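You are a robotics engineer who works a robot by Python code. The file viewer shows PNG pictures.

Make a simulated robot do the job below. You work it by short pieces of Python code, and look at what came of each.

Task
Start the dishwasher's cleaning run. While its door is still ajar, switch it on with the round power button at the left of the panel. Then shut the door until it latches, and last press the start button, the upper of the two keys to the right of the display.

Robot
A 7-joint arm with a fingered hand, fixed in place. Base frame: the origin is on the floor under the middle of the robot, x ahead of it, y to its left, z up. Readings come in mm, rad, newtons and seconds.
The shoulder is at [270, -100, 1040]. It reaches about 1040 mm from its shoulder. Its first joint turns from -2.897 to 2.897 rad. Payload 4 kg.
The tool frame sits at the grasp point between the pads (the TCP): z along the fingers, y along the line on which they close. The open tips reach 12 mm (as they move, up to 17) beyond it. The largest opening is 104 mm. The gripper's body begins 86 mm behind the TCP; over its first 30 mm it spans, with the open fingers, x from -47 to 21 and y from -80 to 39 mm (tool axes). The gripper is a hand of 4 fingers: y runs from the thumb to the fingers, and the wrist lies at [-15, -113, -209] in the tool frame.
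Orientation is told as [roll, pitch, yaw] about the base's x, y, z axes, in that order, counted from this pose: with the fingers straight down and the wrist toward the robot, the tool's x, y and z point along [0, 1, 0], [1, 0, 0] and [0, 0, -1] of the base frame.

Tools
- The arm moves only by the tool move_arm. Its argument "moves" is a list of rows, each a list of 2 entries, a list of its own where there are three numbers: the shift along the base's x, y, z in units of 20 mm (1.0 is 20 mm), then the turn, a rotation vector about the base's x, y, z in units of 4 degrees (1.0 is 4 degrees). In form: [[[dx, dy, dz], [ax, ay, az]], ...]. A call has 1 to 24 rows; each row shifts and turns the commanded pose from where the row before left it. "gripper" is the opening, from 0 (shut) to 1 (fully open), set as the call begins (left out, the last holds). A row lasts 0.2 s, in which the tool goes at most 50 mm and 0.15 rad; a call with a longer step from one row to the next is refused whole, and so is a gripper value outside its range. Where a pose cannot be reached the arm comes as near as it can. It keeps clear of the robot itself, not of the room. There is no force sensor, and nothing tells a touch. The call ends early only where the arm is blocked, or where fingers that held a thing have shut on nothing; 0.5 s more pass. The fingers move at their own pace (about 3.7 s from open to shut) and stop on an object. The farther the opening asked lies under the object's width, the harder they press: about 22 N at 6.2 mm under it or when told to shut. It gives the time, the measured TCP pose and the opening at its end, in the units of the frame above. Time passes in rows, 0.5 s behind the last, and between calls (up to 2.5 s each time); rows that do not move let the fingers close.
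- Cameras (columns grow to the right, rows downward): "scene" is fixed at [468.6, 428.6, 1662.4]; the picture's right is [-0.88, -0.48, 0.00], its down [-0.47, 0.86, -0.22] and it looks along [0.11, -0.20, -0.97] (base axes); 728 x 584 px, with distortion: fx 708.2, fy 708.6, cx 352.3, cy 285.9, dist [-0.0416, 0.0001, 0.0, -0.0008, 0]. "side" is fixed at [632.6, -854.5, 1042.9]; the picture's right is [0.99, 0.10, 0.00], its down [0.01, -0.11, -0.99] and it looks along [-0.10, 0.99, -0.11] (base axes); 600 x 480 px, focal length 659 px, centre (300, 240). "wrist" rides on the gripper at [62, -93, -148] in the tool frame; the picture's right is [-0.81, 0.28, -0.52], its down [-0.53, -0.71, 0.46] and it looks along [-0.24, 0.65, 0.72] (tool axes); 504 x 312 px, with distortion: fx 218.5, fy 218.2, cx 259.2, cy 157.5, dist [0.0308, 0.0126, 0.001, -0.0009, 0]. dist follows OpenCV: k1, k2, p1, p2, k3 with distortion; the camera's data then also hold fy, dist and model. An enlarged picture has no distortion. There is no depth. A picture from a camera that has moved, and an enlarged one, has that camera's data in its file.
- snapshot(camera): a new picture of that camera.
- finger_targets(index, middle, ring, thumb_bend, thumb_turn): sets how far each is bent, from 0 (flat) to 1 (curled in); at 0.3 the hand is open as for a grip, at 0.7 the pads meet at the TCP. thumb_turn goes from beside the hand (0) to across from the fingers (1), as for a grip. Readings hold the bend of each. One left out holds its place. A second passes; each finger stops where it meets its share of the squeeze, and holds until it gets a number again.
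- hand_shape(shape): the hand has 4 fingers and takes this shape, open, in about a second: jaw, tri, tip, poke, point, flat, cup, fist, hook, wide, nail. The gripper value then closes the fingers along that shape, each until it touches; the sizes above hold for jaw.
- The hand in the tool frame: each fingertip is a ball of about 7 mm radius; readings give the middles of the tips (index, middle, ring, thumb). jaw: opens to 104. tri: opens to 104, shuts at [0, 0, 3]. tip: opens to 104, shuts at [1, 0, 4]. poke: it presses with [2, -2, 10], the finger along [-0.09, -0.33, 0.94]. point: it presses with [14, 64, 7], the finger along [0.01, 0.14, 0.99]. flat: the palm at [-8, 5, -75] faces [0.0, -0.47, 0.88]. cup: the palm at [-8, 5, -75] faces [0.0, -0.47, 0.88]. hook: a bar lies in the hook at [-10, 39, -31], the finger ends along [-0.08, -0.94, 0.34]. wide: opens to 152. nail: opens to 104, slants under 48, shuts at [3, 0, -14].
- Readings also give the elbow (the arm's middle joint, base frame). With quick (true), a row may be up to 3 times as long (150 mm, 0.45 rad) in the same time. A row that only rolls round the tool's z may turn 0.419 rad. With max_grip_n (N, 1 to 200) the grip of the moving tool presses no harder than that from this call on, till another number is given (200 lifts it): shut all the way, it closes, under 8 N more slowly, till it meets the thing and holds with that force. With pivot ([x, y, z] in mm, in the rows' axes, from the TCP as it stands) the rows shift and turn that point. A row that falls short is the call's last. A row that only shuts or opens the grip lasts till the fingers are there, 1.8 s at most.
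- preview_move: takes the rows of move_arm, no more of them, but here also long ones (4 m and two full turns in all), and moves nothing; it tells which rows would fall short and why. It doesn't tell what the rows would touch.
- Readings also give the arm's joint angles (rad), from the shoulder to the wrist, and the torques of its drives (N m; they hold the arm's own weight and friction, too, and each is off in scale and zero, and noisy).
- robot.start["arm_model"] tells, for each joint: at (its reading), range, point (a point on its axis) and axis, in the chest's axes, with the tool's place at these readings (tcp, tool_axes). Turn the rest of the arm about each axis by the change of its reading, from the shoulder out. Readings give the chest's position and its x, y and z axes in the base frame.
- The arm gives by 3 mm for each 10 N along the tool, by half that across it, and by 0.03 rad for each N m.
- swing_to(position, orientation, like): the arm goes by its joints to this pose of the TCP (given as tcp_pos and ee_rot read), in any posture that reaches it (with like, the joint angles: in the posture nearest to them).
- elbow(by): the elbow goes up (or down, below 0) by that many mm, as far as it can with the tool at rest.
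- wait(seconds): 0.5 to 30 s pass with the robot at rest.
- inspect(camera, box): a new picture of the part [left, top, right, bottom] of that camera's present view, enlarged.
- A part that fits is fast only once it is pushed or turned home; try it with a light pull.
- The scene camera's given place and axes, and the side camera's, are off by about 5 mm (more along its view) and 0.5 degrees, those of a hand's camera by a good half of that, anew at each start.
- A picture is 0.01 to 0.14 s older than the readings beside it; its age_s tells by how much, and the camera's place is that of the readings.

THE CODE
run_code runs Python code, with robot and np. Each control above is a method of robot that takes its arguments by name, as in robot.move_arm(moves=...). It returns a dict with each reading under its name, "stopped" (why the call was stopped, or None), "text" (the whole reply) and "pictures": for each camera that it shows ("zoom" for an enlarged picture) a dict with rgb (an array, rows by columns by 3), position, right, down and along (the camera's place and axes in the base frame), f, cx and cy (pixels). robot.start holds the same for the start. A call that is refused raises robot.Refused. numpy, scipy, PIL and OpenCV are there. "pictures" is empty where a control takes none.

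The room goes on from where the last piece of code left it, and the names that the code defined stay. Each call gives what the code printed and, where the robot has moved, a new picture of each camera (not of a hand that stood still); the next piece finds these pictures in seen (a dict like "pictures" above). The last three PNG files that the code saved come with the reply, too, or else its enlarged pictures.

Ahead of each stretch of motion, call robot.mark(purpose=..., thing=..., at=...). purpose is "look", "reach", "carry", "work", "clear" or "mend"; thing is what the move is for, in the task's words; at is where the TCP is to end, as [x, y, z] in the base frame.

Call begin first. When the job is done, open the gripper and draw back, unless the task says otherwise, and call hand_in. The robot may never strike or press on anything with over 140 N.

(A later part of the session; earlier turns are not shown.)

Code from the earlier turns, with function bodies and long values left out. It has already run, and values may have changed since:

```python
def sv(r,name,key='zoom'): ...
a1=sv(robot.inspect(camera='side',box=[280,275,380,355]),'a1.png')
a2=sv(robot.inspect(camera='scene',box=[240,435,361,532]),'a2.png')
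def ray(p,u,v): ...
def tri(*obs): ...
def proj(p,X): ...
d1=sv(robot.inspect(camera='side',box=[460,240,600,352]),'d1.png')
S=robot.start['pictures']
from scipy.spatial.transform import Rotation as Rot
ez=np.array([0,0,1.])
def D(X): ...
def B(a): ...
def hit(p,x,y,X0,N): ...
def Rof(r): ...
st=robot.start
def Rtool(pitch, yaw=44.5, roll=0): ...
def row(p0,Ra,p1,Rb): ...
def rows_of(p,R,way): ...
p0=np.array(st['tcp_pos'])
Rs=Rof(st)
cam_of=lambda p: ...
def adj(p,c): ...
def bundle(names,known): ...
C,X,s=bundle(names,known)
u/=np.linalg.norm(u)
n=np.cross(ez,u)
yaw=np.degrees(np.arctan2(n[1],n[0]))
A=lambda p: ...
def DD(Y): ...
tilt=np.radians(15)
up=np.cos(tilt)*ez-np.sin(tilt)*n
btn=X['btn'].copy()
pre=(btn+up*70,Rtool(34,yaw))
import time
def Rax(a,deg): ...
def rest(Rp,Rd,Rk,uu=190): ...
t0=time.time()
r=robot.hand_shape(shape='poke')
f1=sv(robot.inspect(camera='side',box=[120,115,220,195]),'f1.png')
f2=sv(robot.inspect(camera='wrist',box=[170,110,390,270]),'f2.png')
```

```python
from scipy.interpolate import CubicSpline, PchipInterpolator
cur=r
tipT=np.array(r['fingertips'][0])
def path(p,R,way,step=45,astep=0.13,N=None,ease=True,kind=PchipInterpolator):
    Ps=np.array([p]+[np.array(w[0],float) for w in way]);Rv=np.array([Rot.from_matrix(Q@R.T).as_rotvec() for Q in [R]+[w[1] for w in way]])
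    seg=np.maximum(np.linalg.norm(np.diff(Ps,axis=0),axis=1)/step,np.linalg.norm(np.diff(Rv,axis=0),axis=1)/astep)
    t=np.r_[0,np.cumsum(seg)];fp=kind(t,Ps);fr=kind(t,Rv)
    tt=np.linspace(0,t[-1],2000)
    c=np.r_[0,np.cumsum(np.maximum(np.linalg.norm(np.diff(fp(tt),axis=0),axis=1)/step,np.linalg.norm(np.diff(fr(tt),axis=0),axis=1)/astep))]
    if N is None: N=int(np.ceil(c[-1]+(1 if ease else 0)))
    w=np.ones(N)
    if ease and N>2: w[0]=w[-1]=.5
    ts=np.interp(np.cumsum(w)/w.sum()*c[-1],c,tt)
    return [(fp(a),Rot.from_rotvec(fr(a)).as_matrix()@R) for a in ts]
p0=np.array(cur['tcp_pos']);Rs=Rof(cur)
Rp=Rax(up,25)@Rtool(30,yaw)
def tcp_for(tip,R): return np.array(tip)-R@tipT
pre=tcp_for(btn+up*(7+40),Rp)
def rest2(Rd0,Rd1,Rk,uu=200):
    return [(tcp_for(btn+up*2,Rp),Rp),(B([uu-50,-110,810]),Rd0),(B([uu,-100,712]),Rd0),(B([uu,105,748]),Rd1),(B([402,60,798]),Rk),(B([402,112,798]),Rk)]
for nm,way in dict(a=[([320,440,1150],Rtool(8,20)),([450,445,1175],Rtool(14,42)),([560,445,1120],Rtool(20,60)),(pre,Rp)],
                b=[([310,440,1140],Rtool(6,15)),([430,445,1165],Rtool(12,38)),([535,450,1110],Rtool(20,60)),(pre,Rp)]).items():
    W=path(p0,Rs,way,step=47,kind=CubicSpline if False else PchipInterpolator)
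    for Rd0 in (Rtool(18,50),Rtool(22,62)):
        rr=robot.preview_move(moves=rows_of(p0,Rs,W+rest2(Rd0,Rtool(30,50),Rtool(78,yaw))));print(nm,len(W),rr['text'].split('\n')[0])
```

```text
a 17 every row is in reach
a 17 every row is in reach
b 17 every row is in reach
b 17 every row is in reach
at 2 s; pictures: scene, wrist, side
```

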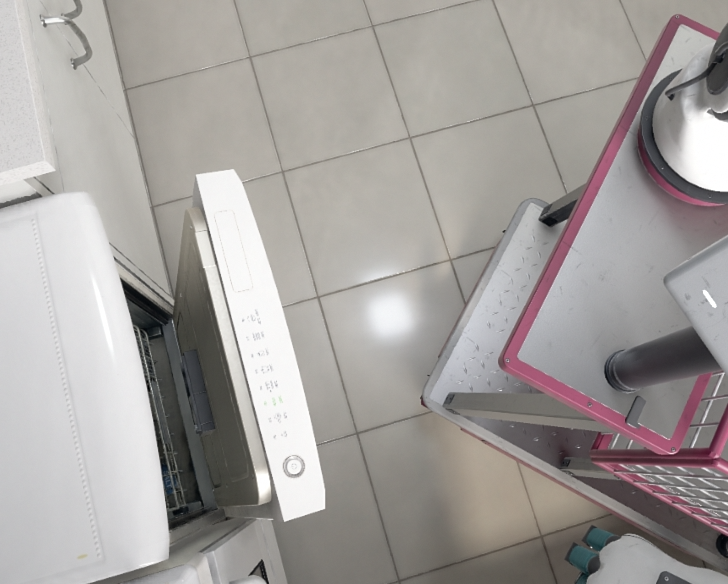

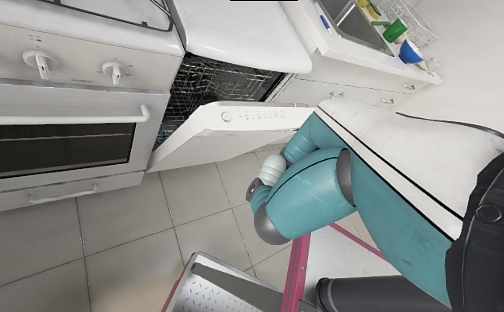

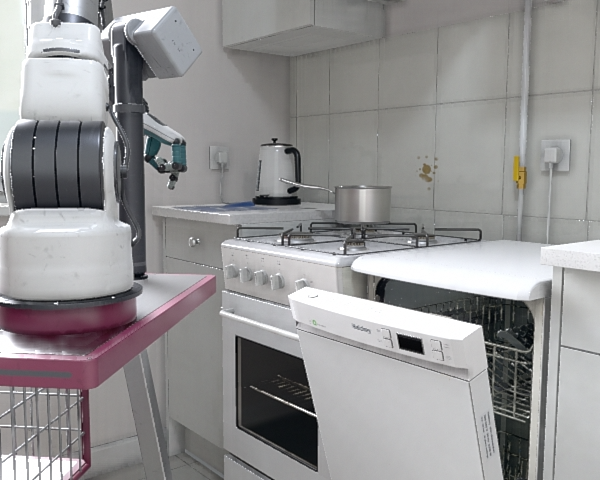

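```python
way=[([320,440,1150],Rtool(8,20)),([450,445,1175],Rtool(14,42)),([555,446,1118],Rtool(20,60)),(pre,Rp)]
W=path(p0,Rs,way,step=47)
cmd=[p0.copy(),Rs.copy()]
def go(W,**k):
    global cur
    cur=robot.move_arm(moves=rows_of(cmd[0],cmd[1],W),**k)
    cmd[0],cmd[1]=np.array(W[-1][0],float),W[-1][1]
    print(cur['text']);print('stopped',cur['stopped'],'err',np.array(cur['tcp_pos'])-cmd[0],'rot err',Rot.from_matrix(Rof(cur)@cmd[1].T).as_rotvec())
    return cur
rr=robot.preview_move(moves=rows_of(p0,Rs,W));print(rr['text'])
if rr['text'].startswith('every row'):
    robot.mark(purpose='reach',thing='round power button',at=[float(v) for v in pre])
    go(W)
    g1=sv(robot.inspect(camera='side',box=[260,235,360,315]),'g1.png')
    w=robot.snapshot(camera='wrist')['pictures']['wrist'];c=proj(w,btn);print(c)
    g2=sv(robot.inspect(camera='wrist',box=[int(c[0]-63),int(c[1]-39),int(c[0]+63),int(c[1]+39)]),'g2.png')
    g3=sv(robot.inspect(camera='scene',box=[240,415,361,512]),'g3.png')
    tip=np.array(cur['tcp_pos'])+Rof(cur)@np.array(cur['fingertips'][0])
    for g in (g1,g2,g3): print(proj(A(g),btn),proj(A(g),tip),proj(g,btn))
```

```text
every row is in reach
fingertips at the last pose, as now bent (base frame): [[512.0, 465.0, 832.0], [507.0, 433.0, 871.0], [519.0, 422.0, 878.0], [491.0, 447.0, 867.0]]
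t: 8.5
tcp_pos: [508.5, 456.2, 830.2]
ee_rot: [-0.127, -0.493, 1.267]
grip_width: 0.0
shape: poke
bend: [0.71, 0.93, 0.95, 1.0, 1.0]
fingertips: [[2.0, 1.5, 3.0], [-9.4, -3.8, -47.2], [-25.3, -6.0, -54.8], [7.0, -2.8, -41.6]]
joint angles: [-1.197, 0.731, -0.059, 2.272, -0.023, -1.009, -0.077]
joint torques: [0.18, -23.64, -1.4, -3.24, 0.12, -1.19, -0.19]
elbow: [387.4, 191.6, 1328.7]
joints allow a turn about the tool's z of: [0.0, -1.92]
chest position: [270.3, -0.0, 1039.1]
chest axes: [[1.0, 0.0, -0.0015], [0.0, 1.0, -0.0005], [0.0015, 0.0005, 1.0]]
stopped None err [-5.524 -2.023 -2.026] rot err [-0.004 -0.001  0.001]
[232.719 218.894]
[323.37  359.436] [276.048 243.104] [318.966 344.865]
[262.109 166.337] [350.114  85.381] [254.04  160.916]
[324.026 306.225] [413.41  279.559] [328.766 274.559]
at 9 s; pictures: scene, wrist, side, g1.png, g2.png, g3.png
```

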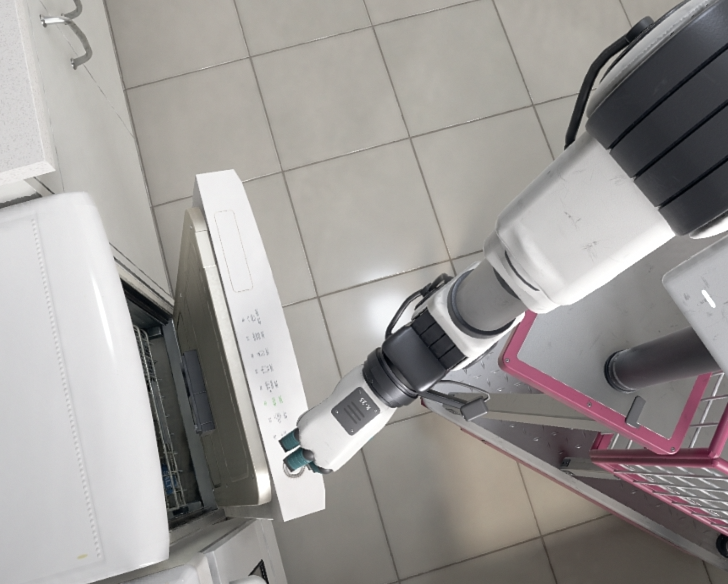

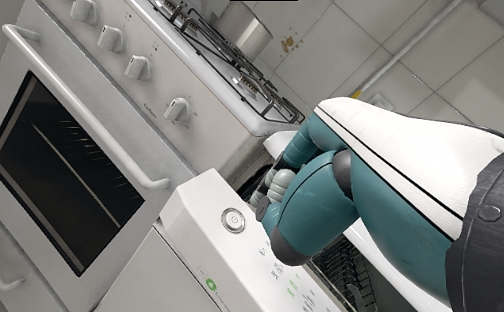

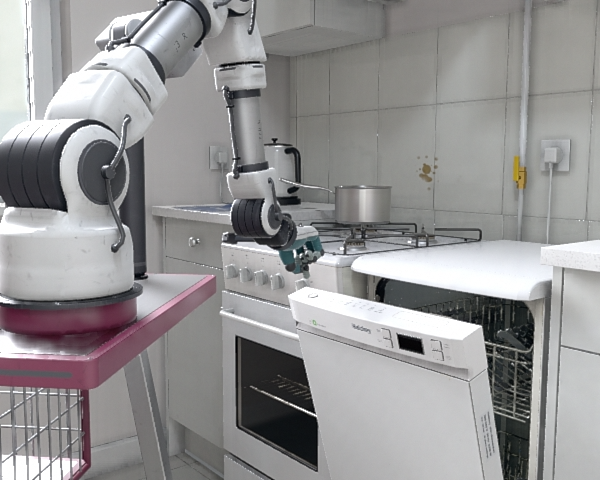

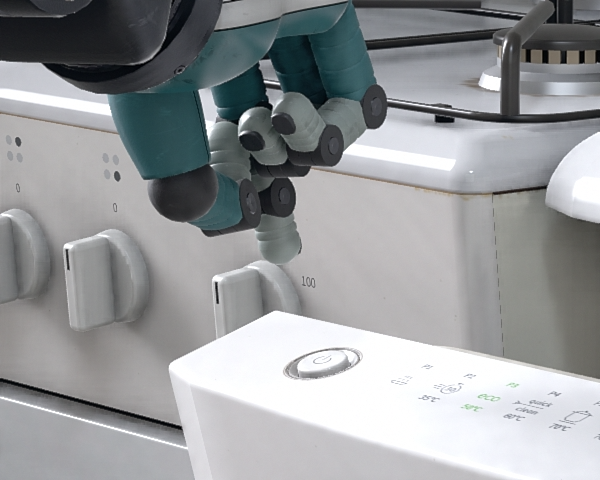

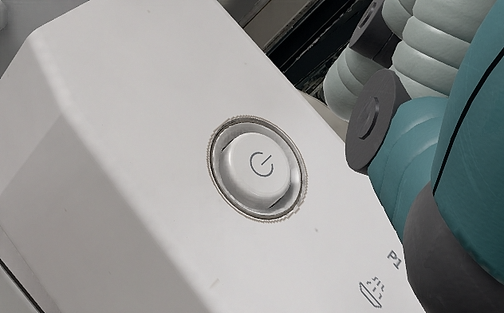

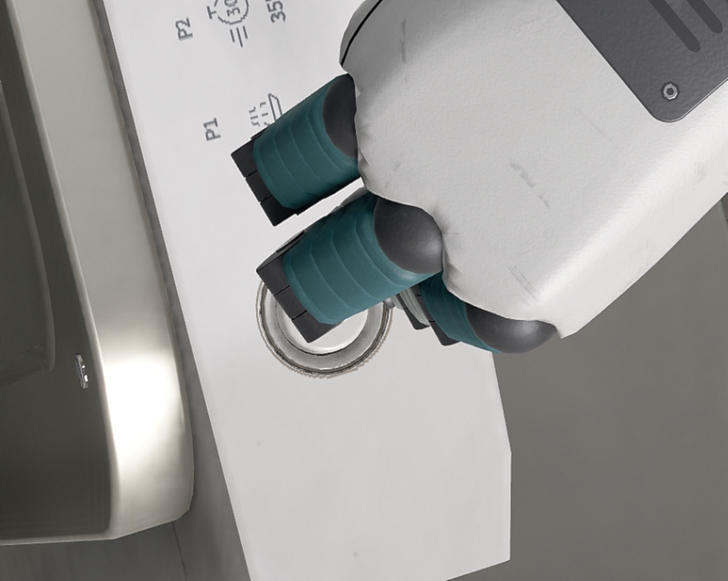

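```python
s_=robot.snapshot(camera='wrist');print(s_['text'],s_.keys());print(s_['pictures']['wrist']['position'],w['position'],cur['pictures'].get('wrist',{}).get('position'))
print(robot.preview_move(moves=[[[0,0,0],[0,0,0]]])['text'])
print('tip measured',tip,'tip cmd',cmd[0]+cmd[1]@np.array(cur['fingertips'][0]))
print(np.array(cur['tcp_pos'])+Rof(cur)@np.array([62,-93,-148]), np.array(st['tcp_pos'])+Rof(st)@np.array([62,-93,-148]),S['wrist']['position'])
```

```text
taken dict_keys(['stopped', 'text', 'taken', 'pictures'])
[387.9 339.5 909.7] [387.9 339.5 909.7] None
every row is in reach
fingertips at the last pose, as now bent (base frame): [[510.0, 461.0, 831.0], [506.0, 432.0, 873.0], [518.0, 420.0, 881.0], [493.0, 441.0, 867.0]]
tip measured [507.822 459.399 828.065] tip cmd [513.347 461.431 830.105]
[387.748 339.28  908.594] [ 140.334  484.207 1161.186] [ 139.9  484.  1162.4]
at 9 s; pictures: scene, wrist, side
```

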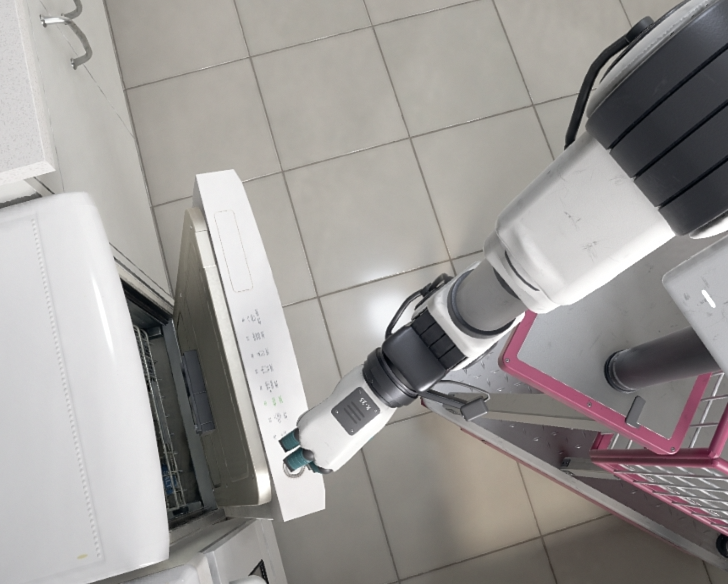

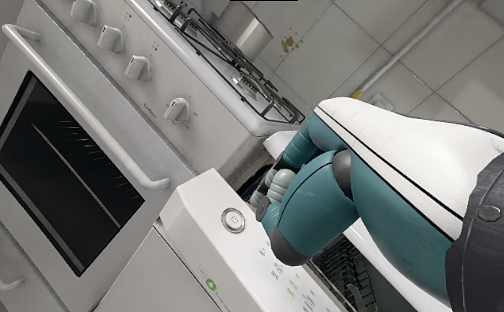

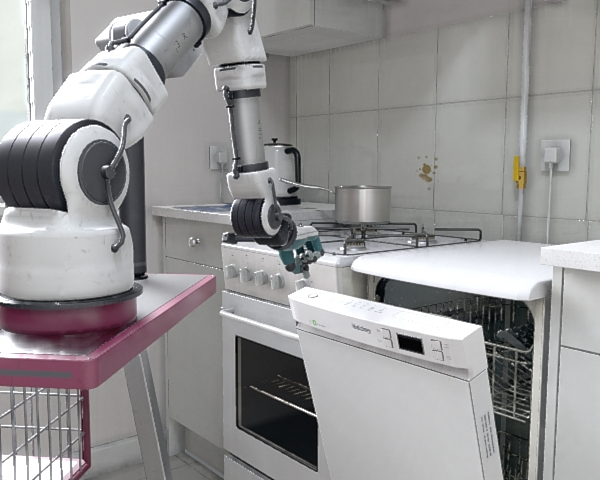

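```python
def sync():
    global tipT
    cmd[0],cmd[1]=np.array(cur['tcp_pos'],float),Rof(cur);tipT=np.array(cur['fingertips'][0])
def tipnow(): return np.array(cur['tcp_pos'])+Rof(cur)@np.array(cur['fingertips'][0])
btn,e=tri((A(g2),262,164),(A(a1),203,119.5),(A(a2),324,187));print(btn,e)
sync();Rp=cmd[1]
W=[(tcp_for(btn+up*(7+h),Rp),Rp) for h in (28,15,7,2,-1,-3.5,-5.5)]
robot.mark(purpose='work',thing='round power button',at=[float(v) for v in W[-1][0]])
go(W);print('tip rel. button',DD(tipnow())-DD(btn))
h1=sv(robot.inspect(camera='side',box=[260,245,360,325]),'h1.png')
h2=sv(robot.inspect(camera='side',box=[365,310,465,380]),'h2.png')
h3=sv(robot.inspect(camera='wrist',box=[190,150,316,228]),'h3.png')
```

```text
[522.833 474.494 785.847] [0.2, 0.1, 0.2]
t: 10.2
tcp_pos: [525.4, 472.2, 795.1]
ee_rot: [-0.127, -0.495, 1.267]
grip_width: 0.0
shape: poke
bend: [0.71, 0.93, 0.95, 1.0, 1.0]
fingertips: [[1.8, 0.1, 2.8], [-9.4, -3.8, -47.2], [-25.3, -6.0, -54.8], [7.0, -2.8, -41.6]]
joint angles: [-1.175, 0.838, -0.056, 2.185, -0.042, -1.03, -0.072]
joint torques: [0.37, -22.27, -1.67, -1.81, 0.04, -0.71, -0.14]
elbow: [406.4, 215.2, 1294.6]
joints allow a turn about the tool's z of: [0.0, -1.745]
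chest position: [270.3, -0.0, 1039.1]
chest axes: [[1.0, 0.0, -0.0014], [0.0, 1.0, -0.0004], [0.0014, 0.0004, 1.0]]
stopped None err [2.164 1.179 5.67 ] rot err [ 0.002 -0.001  0.   ]
tip rel. button [1.464 2.571 6.202]
at 10 s; pictures: scene, wrist, side, h1.png, h2.png, h3.png
```

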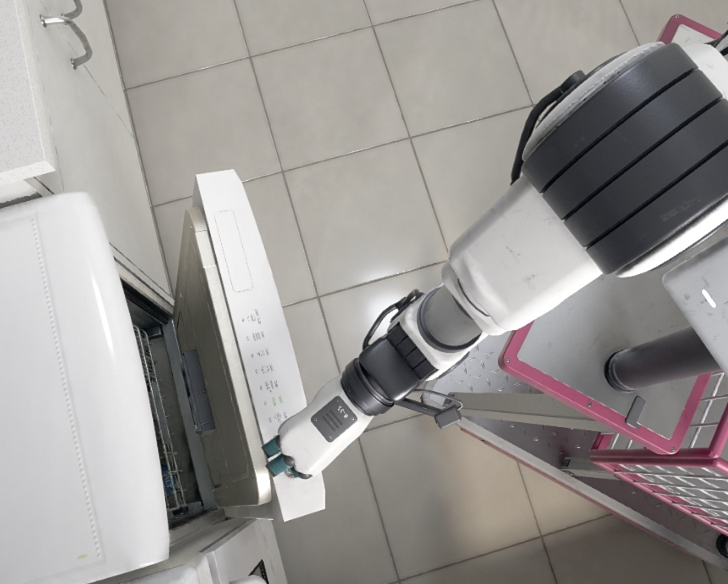

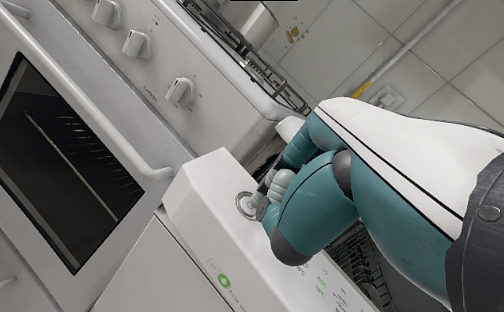

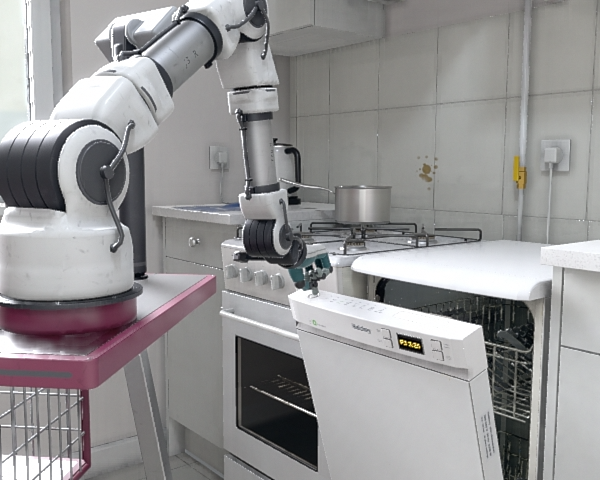

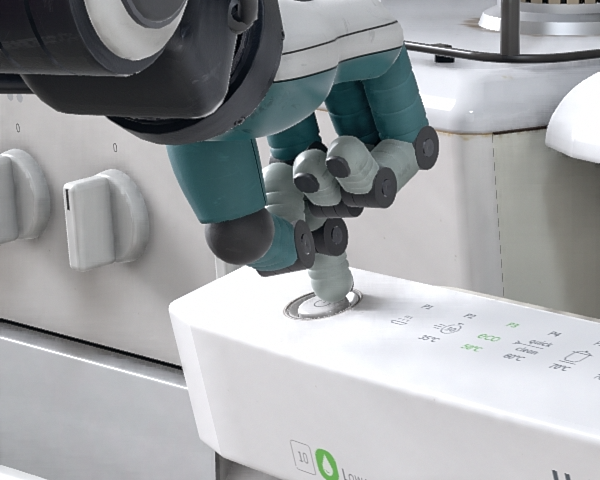

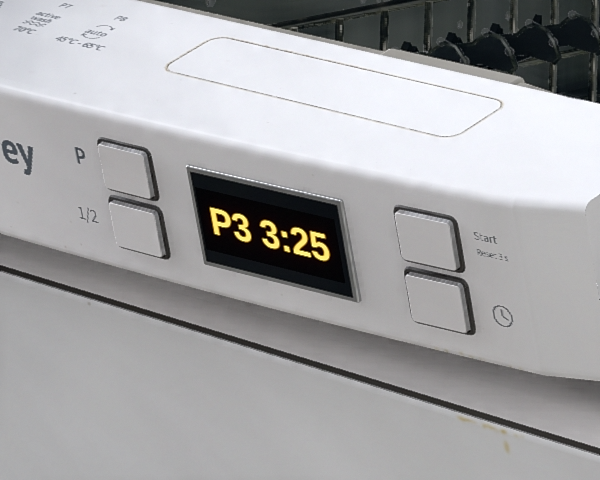

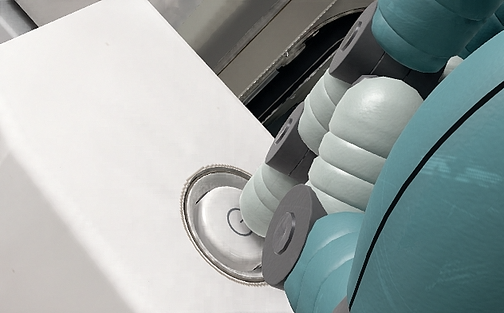

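```python
def door(uu,d,h,a):
    a=np.radians(a);return B([uu,179.1+d*np.cos(a)-(692+h)*np.sin(a),123.2+(692+h)*np.cos(a)+d*np.sin(a)])
kn=np.array([-11,31,-28.5])
def push_pose(a,extra=0):
    R=Rtool(28-6*a/15,50);return (door(200,-73+extra,-25,a)-R@kn,R)
pp=push_pose(15,-14)
Rm=lambda f: Rot.from_rotvec(f*Rot.from_matrix(pp[1]@Rp.T).as_rotvec()).as_matrix()@Rp
W=[(cmd[0]+up*12,Rp)]
W+=path(W[0][0],Rp,[(door(64,-32,32,15),Rm(.05)),(door(125,-85,36,15),Rm(.45)),(door(175,-118,0,15),Rm(.85)),pp],step=32,astep=.1)
for q,Q in W: print(DD(q+Q@tipT),DD(q+Q@kn))
rr=robot.preview_move(moves=rows_of(cmd[0],cmd[1],W+[push_pose(15),push_pose(7),push_pose(0,8),(B([200,60,780]),Rtool(35,50)),(B([402,70,798]),Rtool(78,yaw)),(B([402,115,798]),Rtool(78,yaw))]));print(rr['text'])
if rr['text'].startswith('every row'):
    robot.mark(purpose='reach',thing='dishwasher door',at=[float(v) for v in W[-1][0]])
    go(W)
    print('knuckle',DD(np.array(cur['tcp_pos'])+Rof(cur)@kn))
    i1=sv(robot.inspect(camera='side',box=[260,250,460,400]),'i1.png')
    i2=sv(robot.inspect(camera='scene',box=[200,290,470,510]),'i2.png')
```

```text
[ 57.435 -27.102  14.855] [60.459 -3.075 52.869]
[ 60.199 -29.773  28.562] [63.545 -5.581 66.444]
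[ 81.077 -48.665  32.613] [ 85.58  -23.929  70.021]
[102.789 -67.354  33.995] [108.394 -42.172  70.954]
[124.951 -85.527  33.101] [131.856 -59.904  69.533]
[ 146.862 -101.789   24.482] [155.165 -75.789  60.35 ]
[ 166.681 -114.353    8.223] [176.343 -88.077  43.546]
[ 177.21  -115.741  -17.996] [187.956 -89.308  16.893]
[ 184.889 -114.384  -45.633] [196.263 -87.884 -10.994]
[ 188.458 -113.499  -59.506] [200.    -86.985 -24.933]
every row is in reach
fingertips at the last pose, as now bent (base frame): [[870.0, 335.0, 800.0], [842.0, 292.0, 806.0], [847.0, 275.0, 805.0], [835.0, 308.0, 806.0]]
t: 12.5
tcp_pos: [571.1, 333.6, 710.1]
ee_rot: [0.004, -0.391, 0.874]
grip_width: 0.0
shape: poke
bend: [0.71, 0.93, 0.95, 1.0, 1.0]
fingertips: [[3.0, 0.7, 3.2], [-9.4, -3.8, -47.2], [-25.3, -6.0, -54.8], [7.0, -2.8, -41.6]]
joint angles: [-1.044, 0.997, -0.077, 2.347, 0.082, -1.232, 0.096]
joint torques: [0.39, -24.9, -2.3, -0.72, -0.01, -1.22, -0.17]
elbow: [459.7, 226.4, 1238.0]
joints allow a turn about the tool's z of: [0.698, -1.92]
chest position: [270.4, -0.0, 1039.1]
chest axes: [[1.0, -0.0001, -0.0016], [0.0001, 1.0, -0.0005], [0.0016, 0.0005, 1.0]]
stopped None err [4.023 2.979 3.182] rot err [ 0.008 -0.002  0.003]
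knuckle [200.834 -81.574 -23.   ]
at 13 s; pictures: scene, wrist, side, i1.png, i2.png
```

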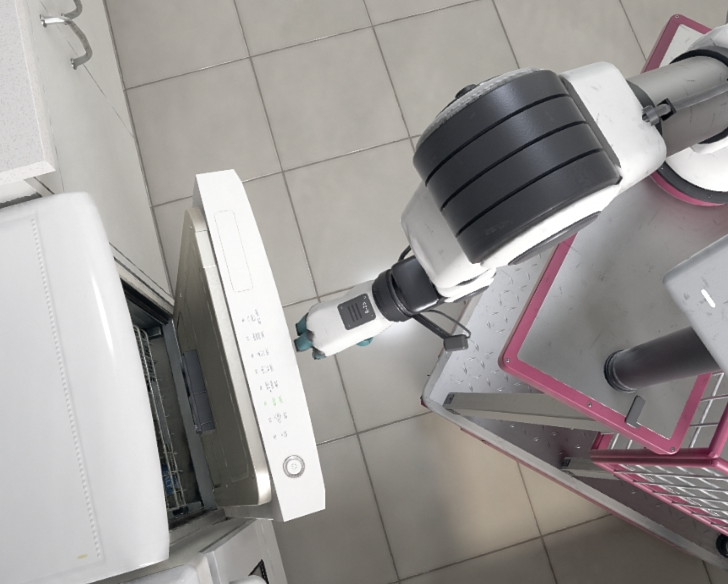

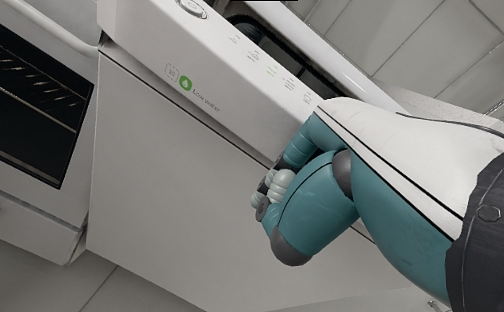

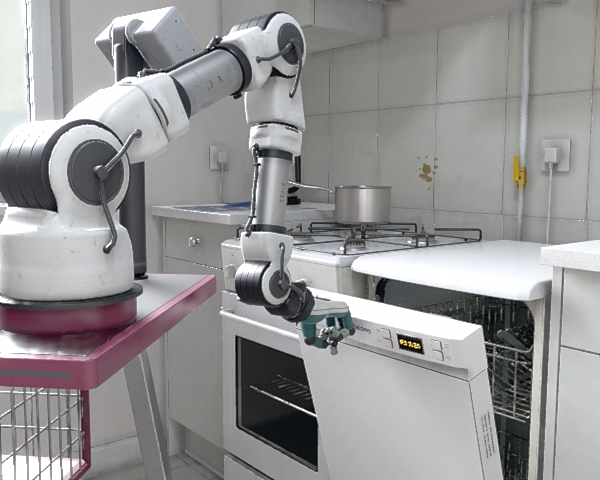

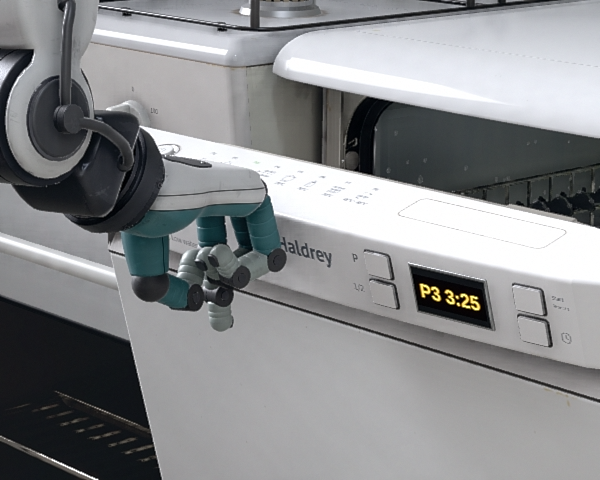

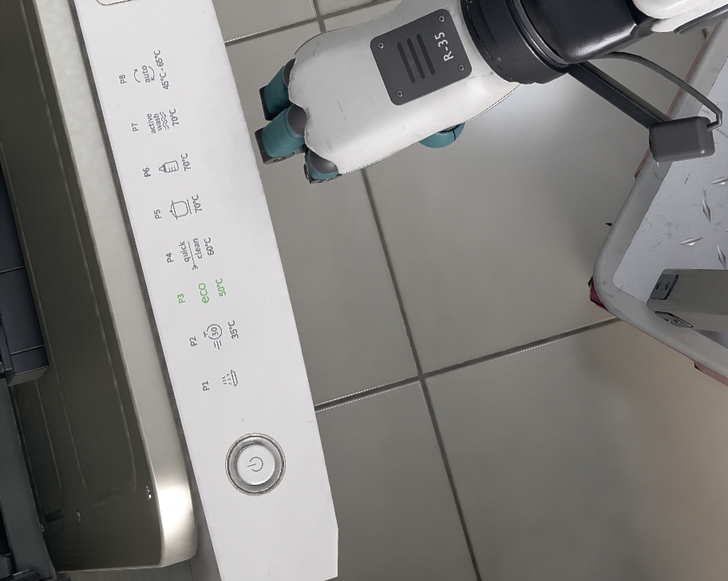

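```python
sync()
W=[push_pose(a) for a in (15,14.2,12.8,11,9,7,5,3.4,2.1,1.2,.5,0)]+[push_pose(0,4)]
robot.mark(purpose='work',thing='dishwasher door',at=[float(v) for v in W[-1][0]])
go(W)
print('knuckle',D(np.array(cur['tcp_pos'])+Rof(cur)@kn),'aim',D(cmd[0]+cmd[1]@kn))
j1=sv(robot.inspect(camera='side',box=[460,265,560,345]),'j1.png')
j2=sv(robot.inspect(camera='side',box=[330,230,570,422]),'j2.png')
j3=sv(robot.inspect(camera='scene',box=[60,440,240,584]),'j3.png')
```

```text
t: 15.6
tcp_pos: [701.8, 464.6, 751.2]
ee_rot: [0.003, -0.489, 0.867]
grip_width: 0.0
shape: poke
bend: [0.71, 0.93, 0.95, 1.0, 1.0]
fingertips: [[3.0, 0.7, 3.2], [-9.4, -3.8, -47.2], [-25.3, -6.0, -54.8], [7.0, -2.8, -41.6]]
joint angles: [-0.991, 0.998, -0.105, 1.89, 0.03, -0.878, 0.091]
joint torques: [-0.07, -27.42, -2.37, -3.62, -0.01, -1.31, -0.13]
elbow: [482.8, 214.0, 1234.9]
joints allow a turn about the tool's z of: [5.76, -3.665]
chest position: [270.5, 0.1, 1039.1]
chest axes: [[1.0, 0.0, -0.0017], [0.0, 1.0, -0.0006], [0.0017, 0.0006, 1.0]]
stopped None err [-1.018 -1.422  0.718] rot err [ 0.002  0.002 -0.004]
knuckle [200.46  108.331 790.893] aim [200.  110.1 790.2]
at 16 s; pictures: scene, wrist, side, j1.png, j2.png, j3.png
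```

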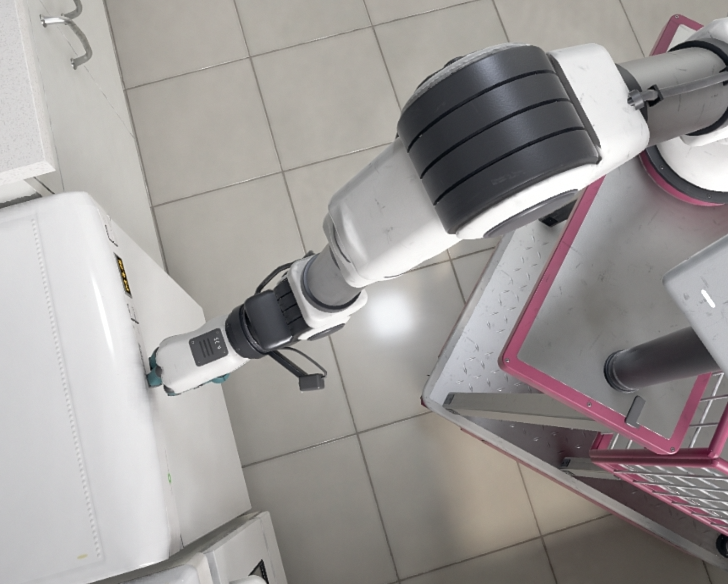

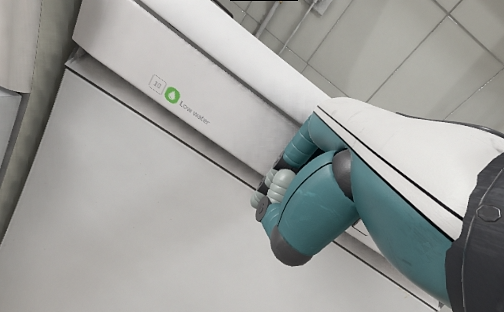

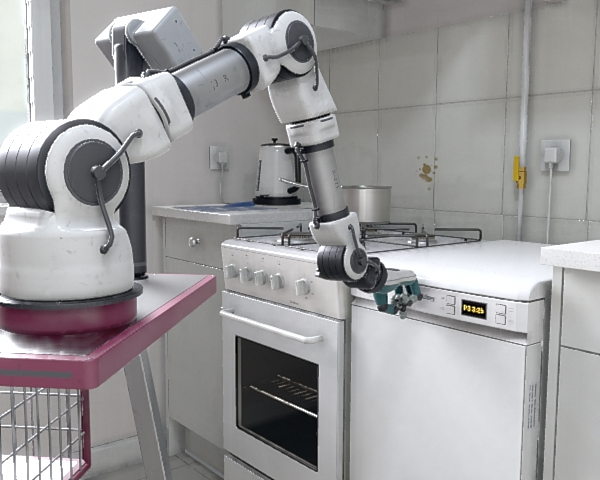

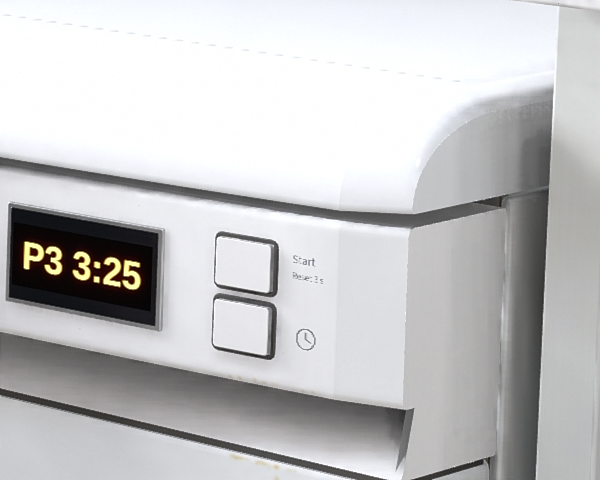

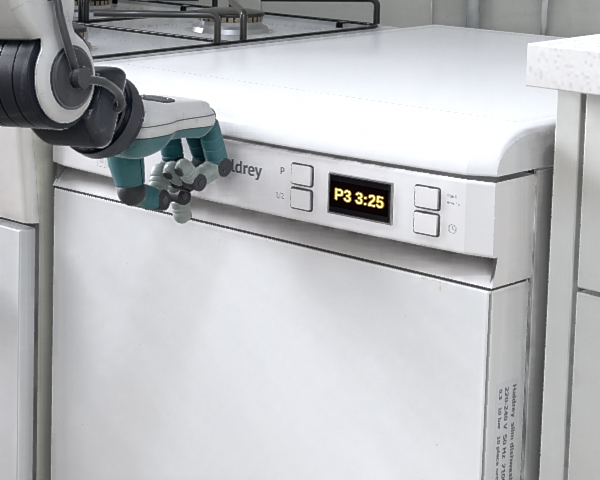

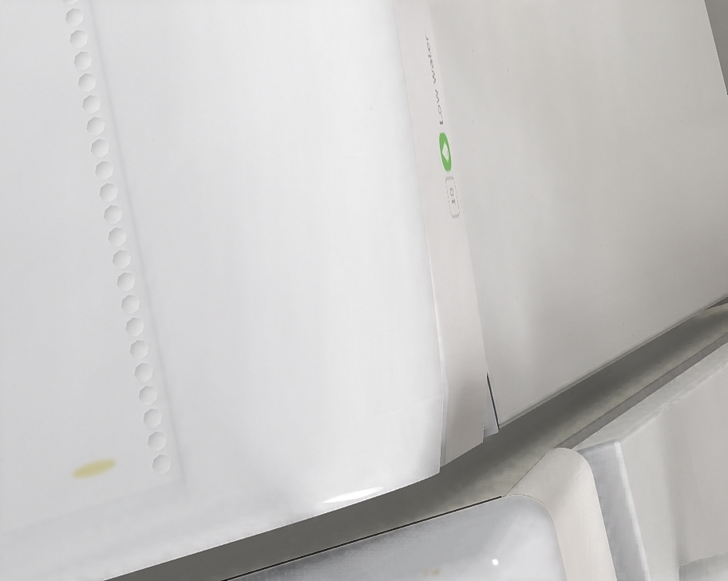

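```python
k1=sv(robot.inspect(camera='side',box=[510,285,560,325]),'k1.png')
k2=sv(robot.inspect(camera='side',box=[480,400,580,480]),'k2.png')
k3=sv(robot.inspect(camera='scene',box=[110,335,210,415]),'k3.png')
for nm,o in dict(RF=(j1,410,228),RB=(j1,503,208),lid=(j1,413,213),low=(j1,496,456),e1=(j2,491,291),e2=(j2,484,478),b1=(j2,530,280),b2=(j2,521,478)).items():
    print(nm,D(hit(A(o[0]),o[1],o[2],X['RB'],u)))
```

```text
RF [449.293 132.164 813.232]
RB [449.293 181.375 813.159]
lid [449.293 133.386 817.508]
low [449.293 183.818 737.133]
e1 [449.293 132.019 735.84 ]
e2 [449.293 133.46  599.408]
b1 [449.293 181.758 735.624]
b2 [449.293 181.917 587.635]
at 16 s; pictures: k1.png, k2.png, k3.png
```

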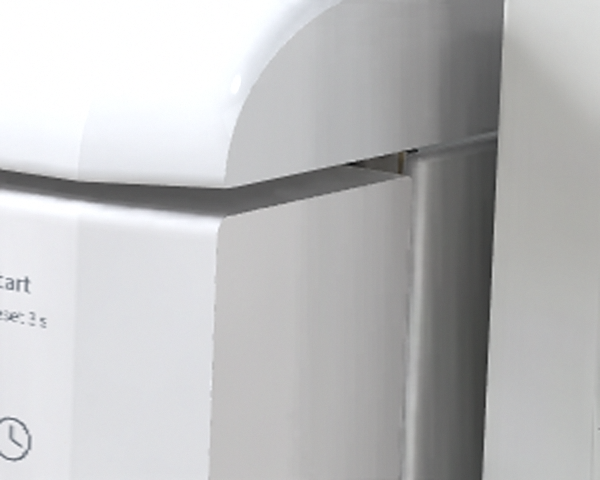

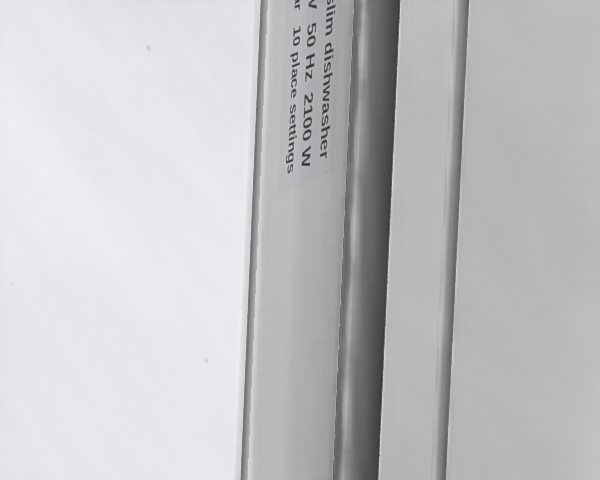

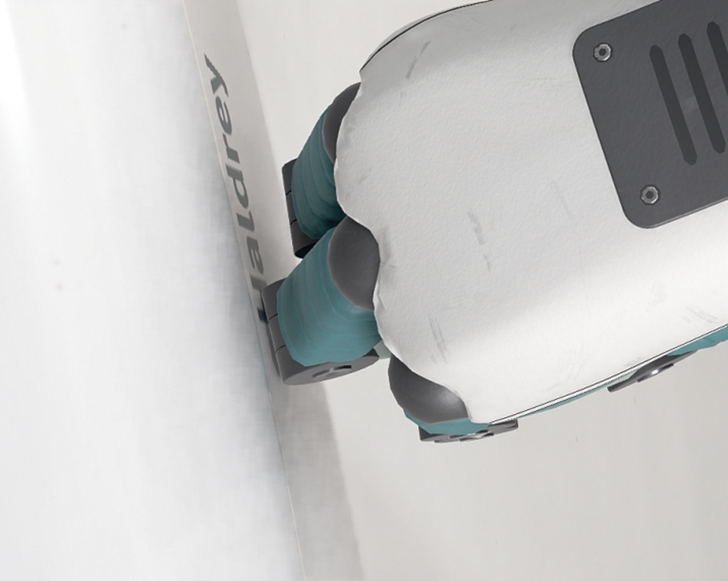

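```python
sync()
W=[(cmd[0]+n*2,cmd[1]),(cmd[0]+n*4.5,cmd[1])]
robot.mark(purpose='work',thing='dishwasher door',at=[float(v) for v in W[-1][0]])
go(W)
print('knuckle',D(np.array(cur['tcp_pos'])+Rof(cur)@kn),'aim',D(cmd[0]+cmd[1]@kn))
l1=sv(robot.inspect(camera='side',box=[510,285,560,325]),'l1.png')
l2=sv(robot.inspect(camera='side',box=[460,265,560,345]),'l2.png')
l3=sv(robot.inspect(camera='scene',box=[70,210,190,306]),'l3.png')
```

```text
t: 16.4
tcp_pos: [703.4, 467.6, 751.1]
ee_rot: [0.001, -0.498, 0.866]
grip_width: 0.0
shape: poke
bend: [0.71, 0.94, 0.95, 1.0, 1.0]
fingertips: [[3.0, 0.7, 3.2], [-9.6, -5.4, -47.8], [-25.3, -6.0, -54.8], [7.0, -2.8, -41.6]]
joint angles: [-0.993, 1.004, -0.105, 1.883, 0.035, -0.883, 0.087]
joint torques: [0.95, -27.87, -3.34, -5.94, 0.34, -1.55, -0.21]
elbow: [480.3, 213.0, 1232.9]
joints allow a turn about the tool's z of: [5.76, -3.665]
chest position: [270.2, -0.3, 1039.1]
chest axes: [[1.0, 0.0, -0.0014], [0.0, 1.0, -0.0003], [0.0014, 0.0003, 1.0]]
stopped None err [-1.592 -0.172 -0.1  ] rot err [ 0.006 -0.007 -0.002]
knuckle [199.449 111.199 790.936] aim [200.46  112.831 790.893]
at 16 s; pictures: scene, wrist, side, l1.png, l2.png, l3.png
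```

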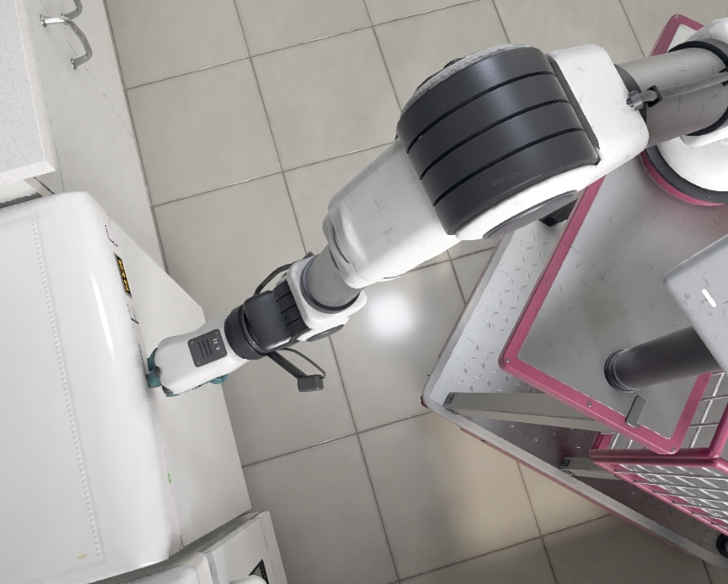

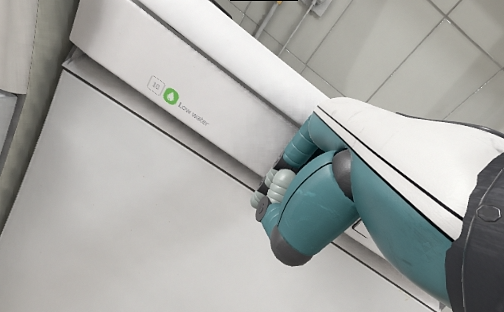

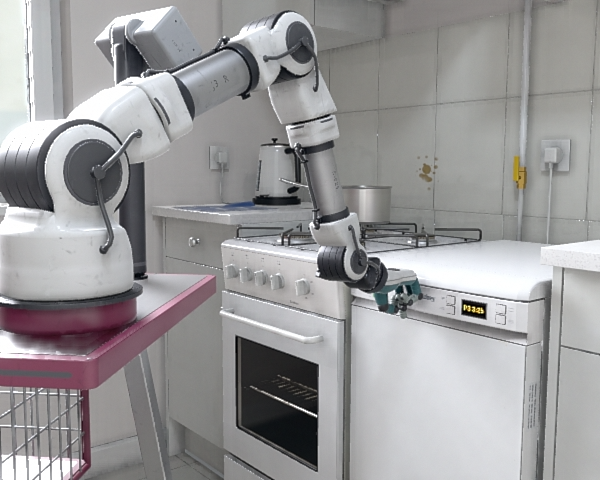

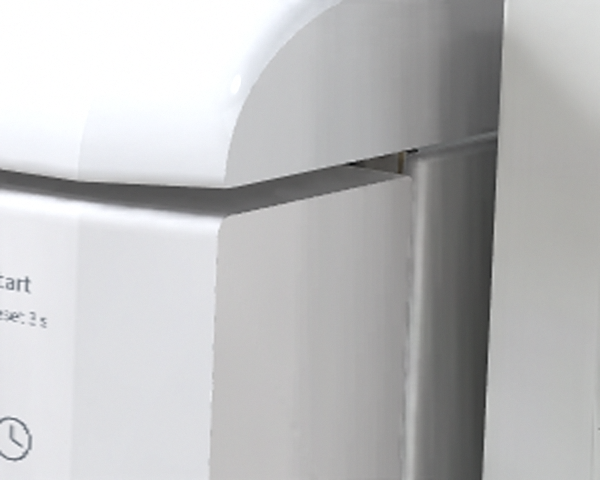

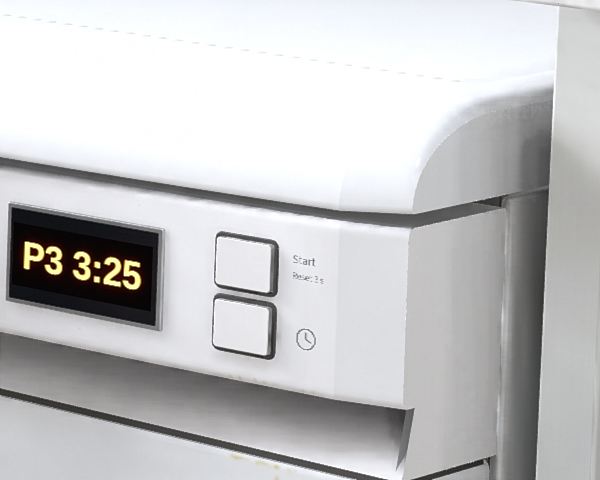

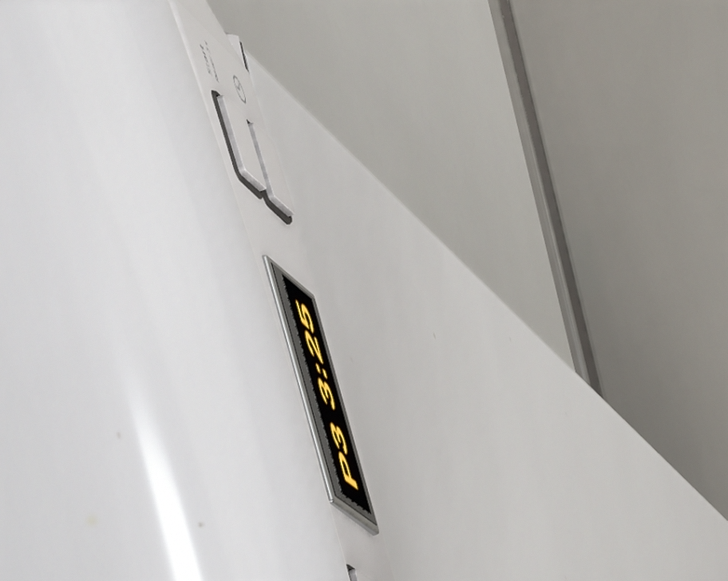

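```python
key,e=tri((A(l2),243,264),(A(l3),243,143));print(key,D(key),e)
for nm,o in dict(dTR=[(A(l2),165,228),(A(l3),265,256)],dTL=[(A(l2),9,203),(A(l3),331,502)],dBL=[(A(l2),6,299),(A(l3),379,533)],clock=[(A(l2),306,340),(A(l3),239,89)],timer=[(A(l2),241,326),(A(l3),272,170)]).items():
    Y,e=tri(*o);print(nm,D(Y),e)
sync()
Rk=Rtool(80,yaw+2)
prek=tcp_for(key-n*(7+22),Rk)
Ra=cmd[1];Rm=lambda f: Rot.from_rotvec(f*Rot.from_matrix(Rk@Ra.T).as_rotvec()).as_matrix()@Ra
W=[(cmd[0]-n*12,Ra)]
W+=path(W[0][0],Ra,[(B([215,62,760]),Rm(.15)),(B([320,55,785]),Rm(.65)),(B([390,68,795]),Rm(.97)),(prek,Rk)],step=30,astep=.11)
for q,Q in W: print(D(q+Q@tipT),D(q+Q@kn),D(q+Q@np.array([62,-93,-148])))
rr=robot.preview_move(moves=rows_of(cmd[0],cmd[1],W+[(tcp_for(key,Rk),Rk),(B([402,0,850]),Rtool(65,yaw))]));print(rr['text'])
```

```text
[870.757 336.688 795.559] [400.425 123.138 795.559] [0.4, 0.4]
dTR [372.69  122.373 801.895] [0.0, 0.0]
dTL [316.988 119.909 801.22 ] [0.4, 0.4]
dBL [317.09  119.506 770.453] [0.2, 0.2]
clock [420.656 126.58  775.696] [0.4, 0.4]
timer [400.368 123.304 776.596] [0.3, 0.3]
[186.427  86.581 748.626] [199.449  99.199 790.936] [140.72  -72.373 836.755]
[196.947  76.772 752.42 ] [210.136  87.054 795.307] [151.056 -86.581 831.994]
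[216.878  60.74  759.666] [230.389  66.213 803.33 ] [ 170.494 -110.072  821.259]
[239.711  53.444 766.652] [253.521  54.049 810.56 ] [ 192.681 -122.821  809.561]
[266.353  52.914 773.39 ] [280.434  48.653 817.008] [ 218.531 -126.728  797.136]
[294.268  55.675 779.569] [308.588  46.607 822.367] [ 245.516 -125.23   783.904]
[320.918  58.225 784.882] [335.445  44.466 826.338] [ 271.111 -121.813  769.791]
[345.6    58.699 789.416] [360.296  40.423 829.027] [ 294.623 -118.352  755.117]
[371.475  62.293 793.49 ] [386.303  39.728 830.772] [ 319.231 -109.688  740.431]
[393.982  80.665 795.384] [408.872  55.592 831.001] [340.913 -87.177 731.081]
[400.425  94.138 795.559] [415.322  68.686 830.903] [347.225 -72.994 729.538]
every row is in reach
fingertips at the last pose, as now bent (base frame): [[787.0, 253.0, 849.0], [760.0, 211.0, 865.0], [767.0, 195.0, 867.0], [754.0, 227.0, 864.0]]
at 16 s; pictures: scene, wrist, side
```

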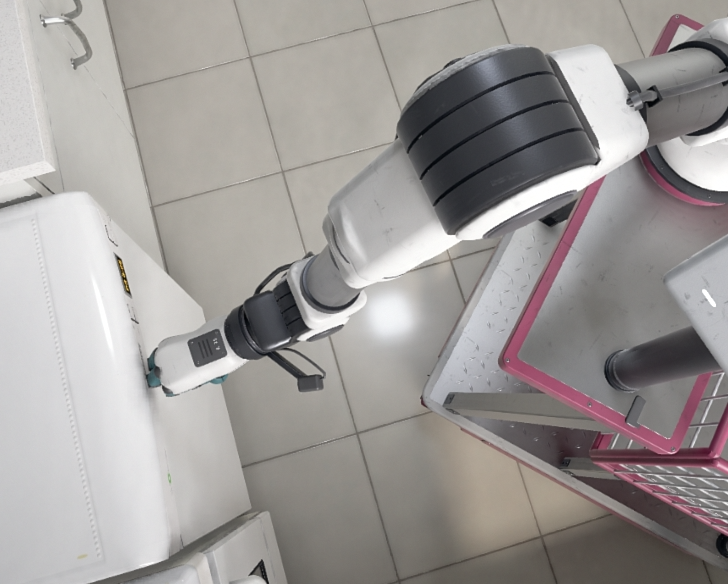

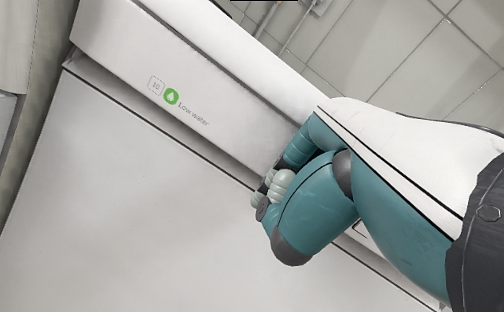

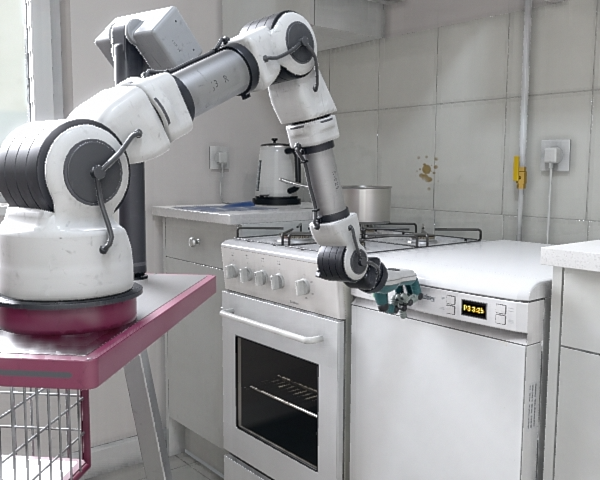

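```python
print('counter corner',D(tri((A(d1),347,31),(A(S['scene']),44,161))[0]))
Rk=Rtool(84,yaw+3)
prek=tcp_for(key-n*(7+22),Rk)
Rm=lambda f: Rot.from_rotvec(f*Rot.from_matrix(Rk@Ra.T).as_rotvec()).as_matrix()@Ra
W=[(cmd[0]-n*12,Ra)]
W+=path(W[0][0],Ra,[(B([215,64,760]),Rm(.15)),(B([320,62,785]),Rm(.65)),(B([388,72,795]),Rm(.96)),(prek,Rk)],step=30,astep=.12)
rr=robot.preview_move(moves=rows_of(cmd[0],cmd[1],W+[(tcp_for(key,Rk),Rk),(B([402,0,850]),Rtool(65,yaw))]));print(rr['text'])
if rr['text'].startswith('every row'):
    robot.mark(purpose='reach',thing='start button',at=[float(v) for v in W[-1][0]])
    go(W);print('tip',D(tipnow()),'key',D(key))
    m1=sv(robot.inspect(camera='side',box=[460,265,560,345]),'m1.png')
    m2=sv(robot.inspect(camera='scene',box=[70,190,190,286]),'m2.png')
    m3=sv(robot.inspect(camera='wrist',box=[190,160,316,238]),'m3.png')
    for g in (m1,m2,m3): print(proj(A(g),key),proj(A(g),tipnow()))
```

```text
counter corner [459.506 148.503 911.3  ]
every row is in reach
fingertips at the last pose, as now bent (base frame): [[787.0, 253.0, 848.0], [760.0, 211.0, 865.0], [767.0, 195.0, 866.0], [754.0, 227.0, 864.0]]
t: 19.5
tcp_pos: [851.5, 311.8, 795.8]
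ee_rot: [-0.025, -1.451, 0.854]
grip_width: 0.0
shape: poke
bend: [0.71, 0.93, 0.95, 1.0, 1.0]
fingertips: [[3.0, 0.7, 3.2], [-9.3, -2.9, -47.6], [-25.3, -6.0, -54.8], [7.0, -2.8, -41.6]]
joint angles: [-0.466, 1.382, 0.033, 1.658, -0.36, -1.993, 0.002]
joint torques: [-0.14, -29.97, -0.58, -1.77, 0.01, -1.11, -0.14]
elbow: [648.7, 92.8, 1081.2]
joints allow a turn about the tool's z of: [4.712, -3.142]
chest position: [271.8, 0.7, 1038.6]
chest axes: [[1.0, -0.0002, -0.0019], [0.0002, 1.0, -0.0001], [0.0019, 0.0001, 1.0]]
stopped None err [ 1.277 -0.02   0.603] rot err [-0.013  0.008 -0.005]
tip [401.354  95.052 796.104] key [400.425 123.138 795.559]
[244.077 263.187] [190.623 274.129]
[245.044 264.787] [373.1   224.811]
[211.667 187.287] [267.657 158.792]
at 19 s; pictures: scene, wrist, side, m1.png, m2.png, m3.png
```

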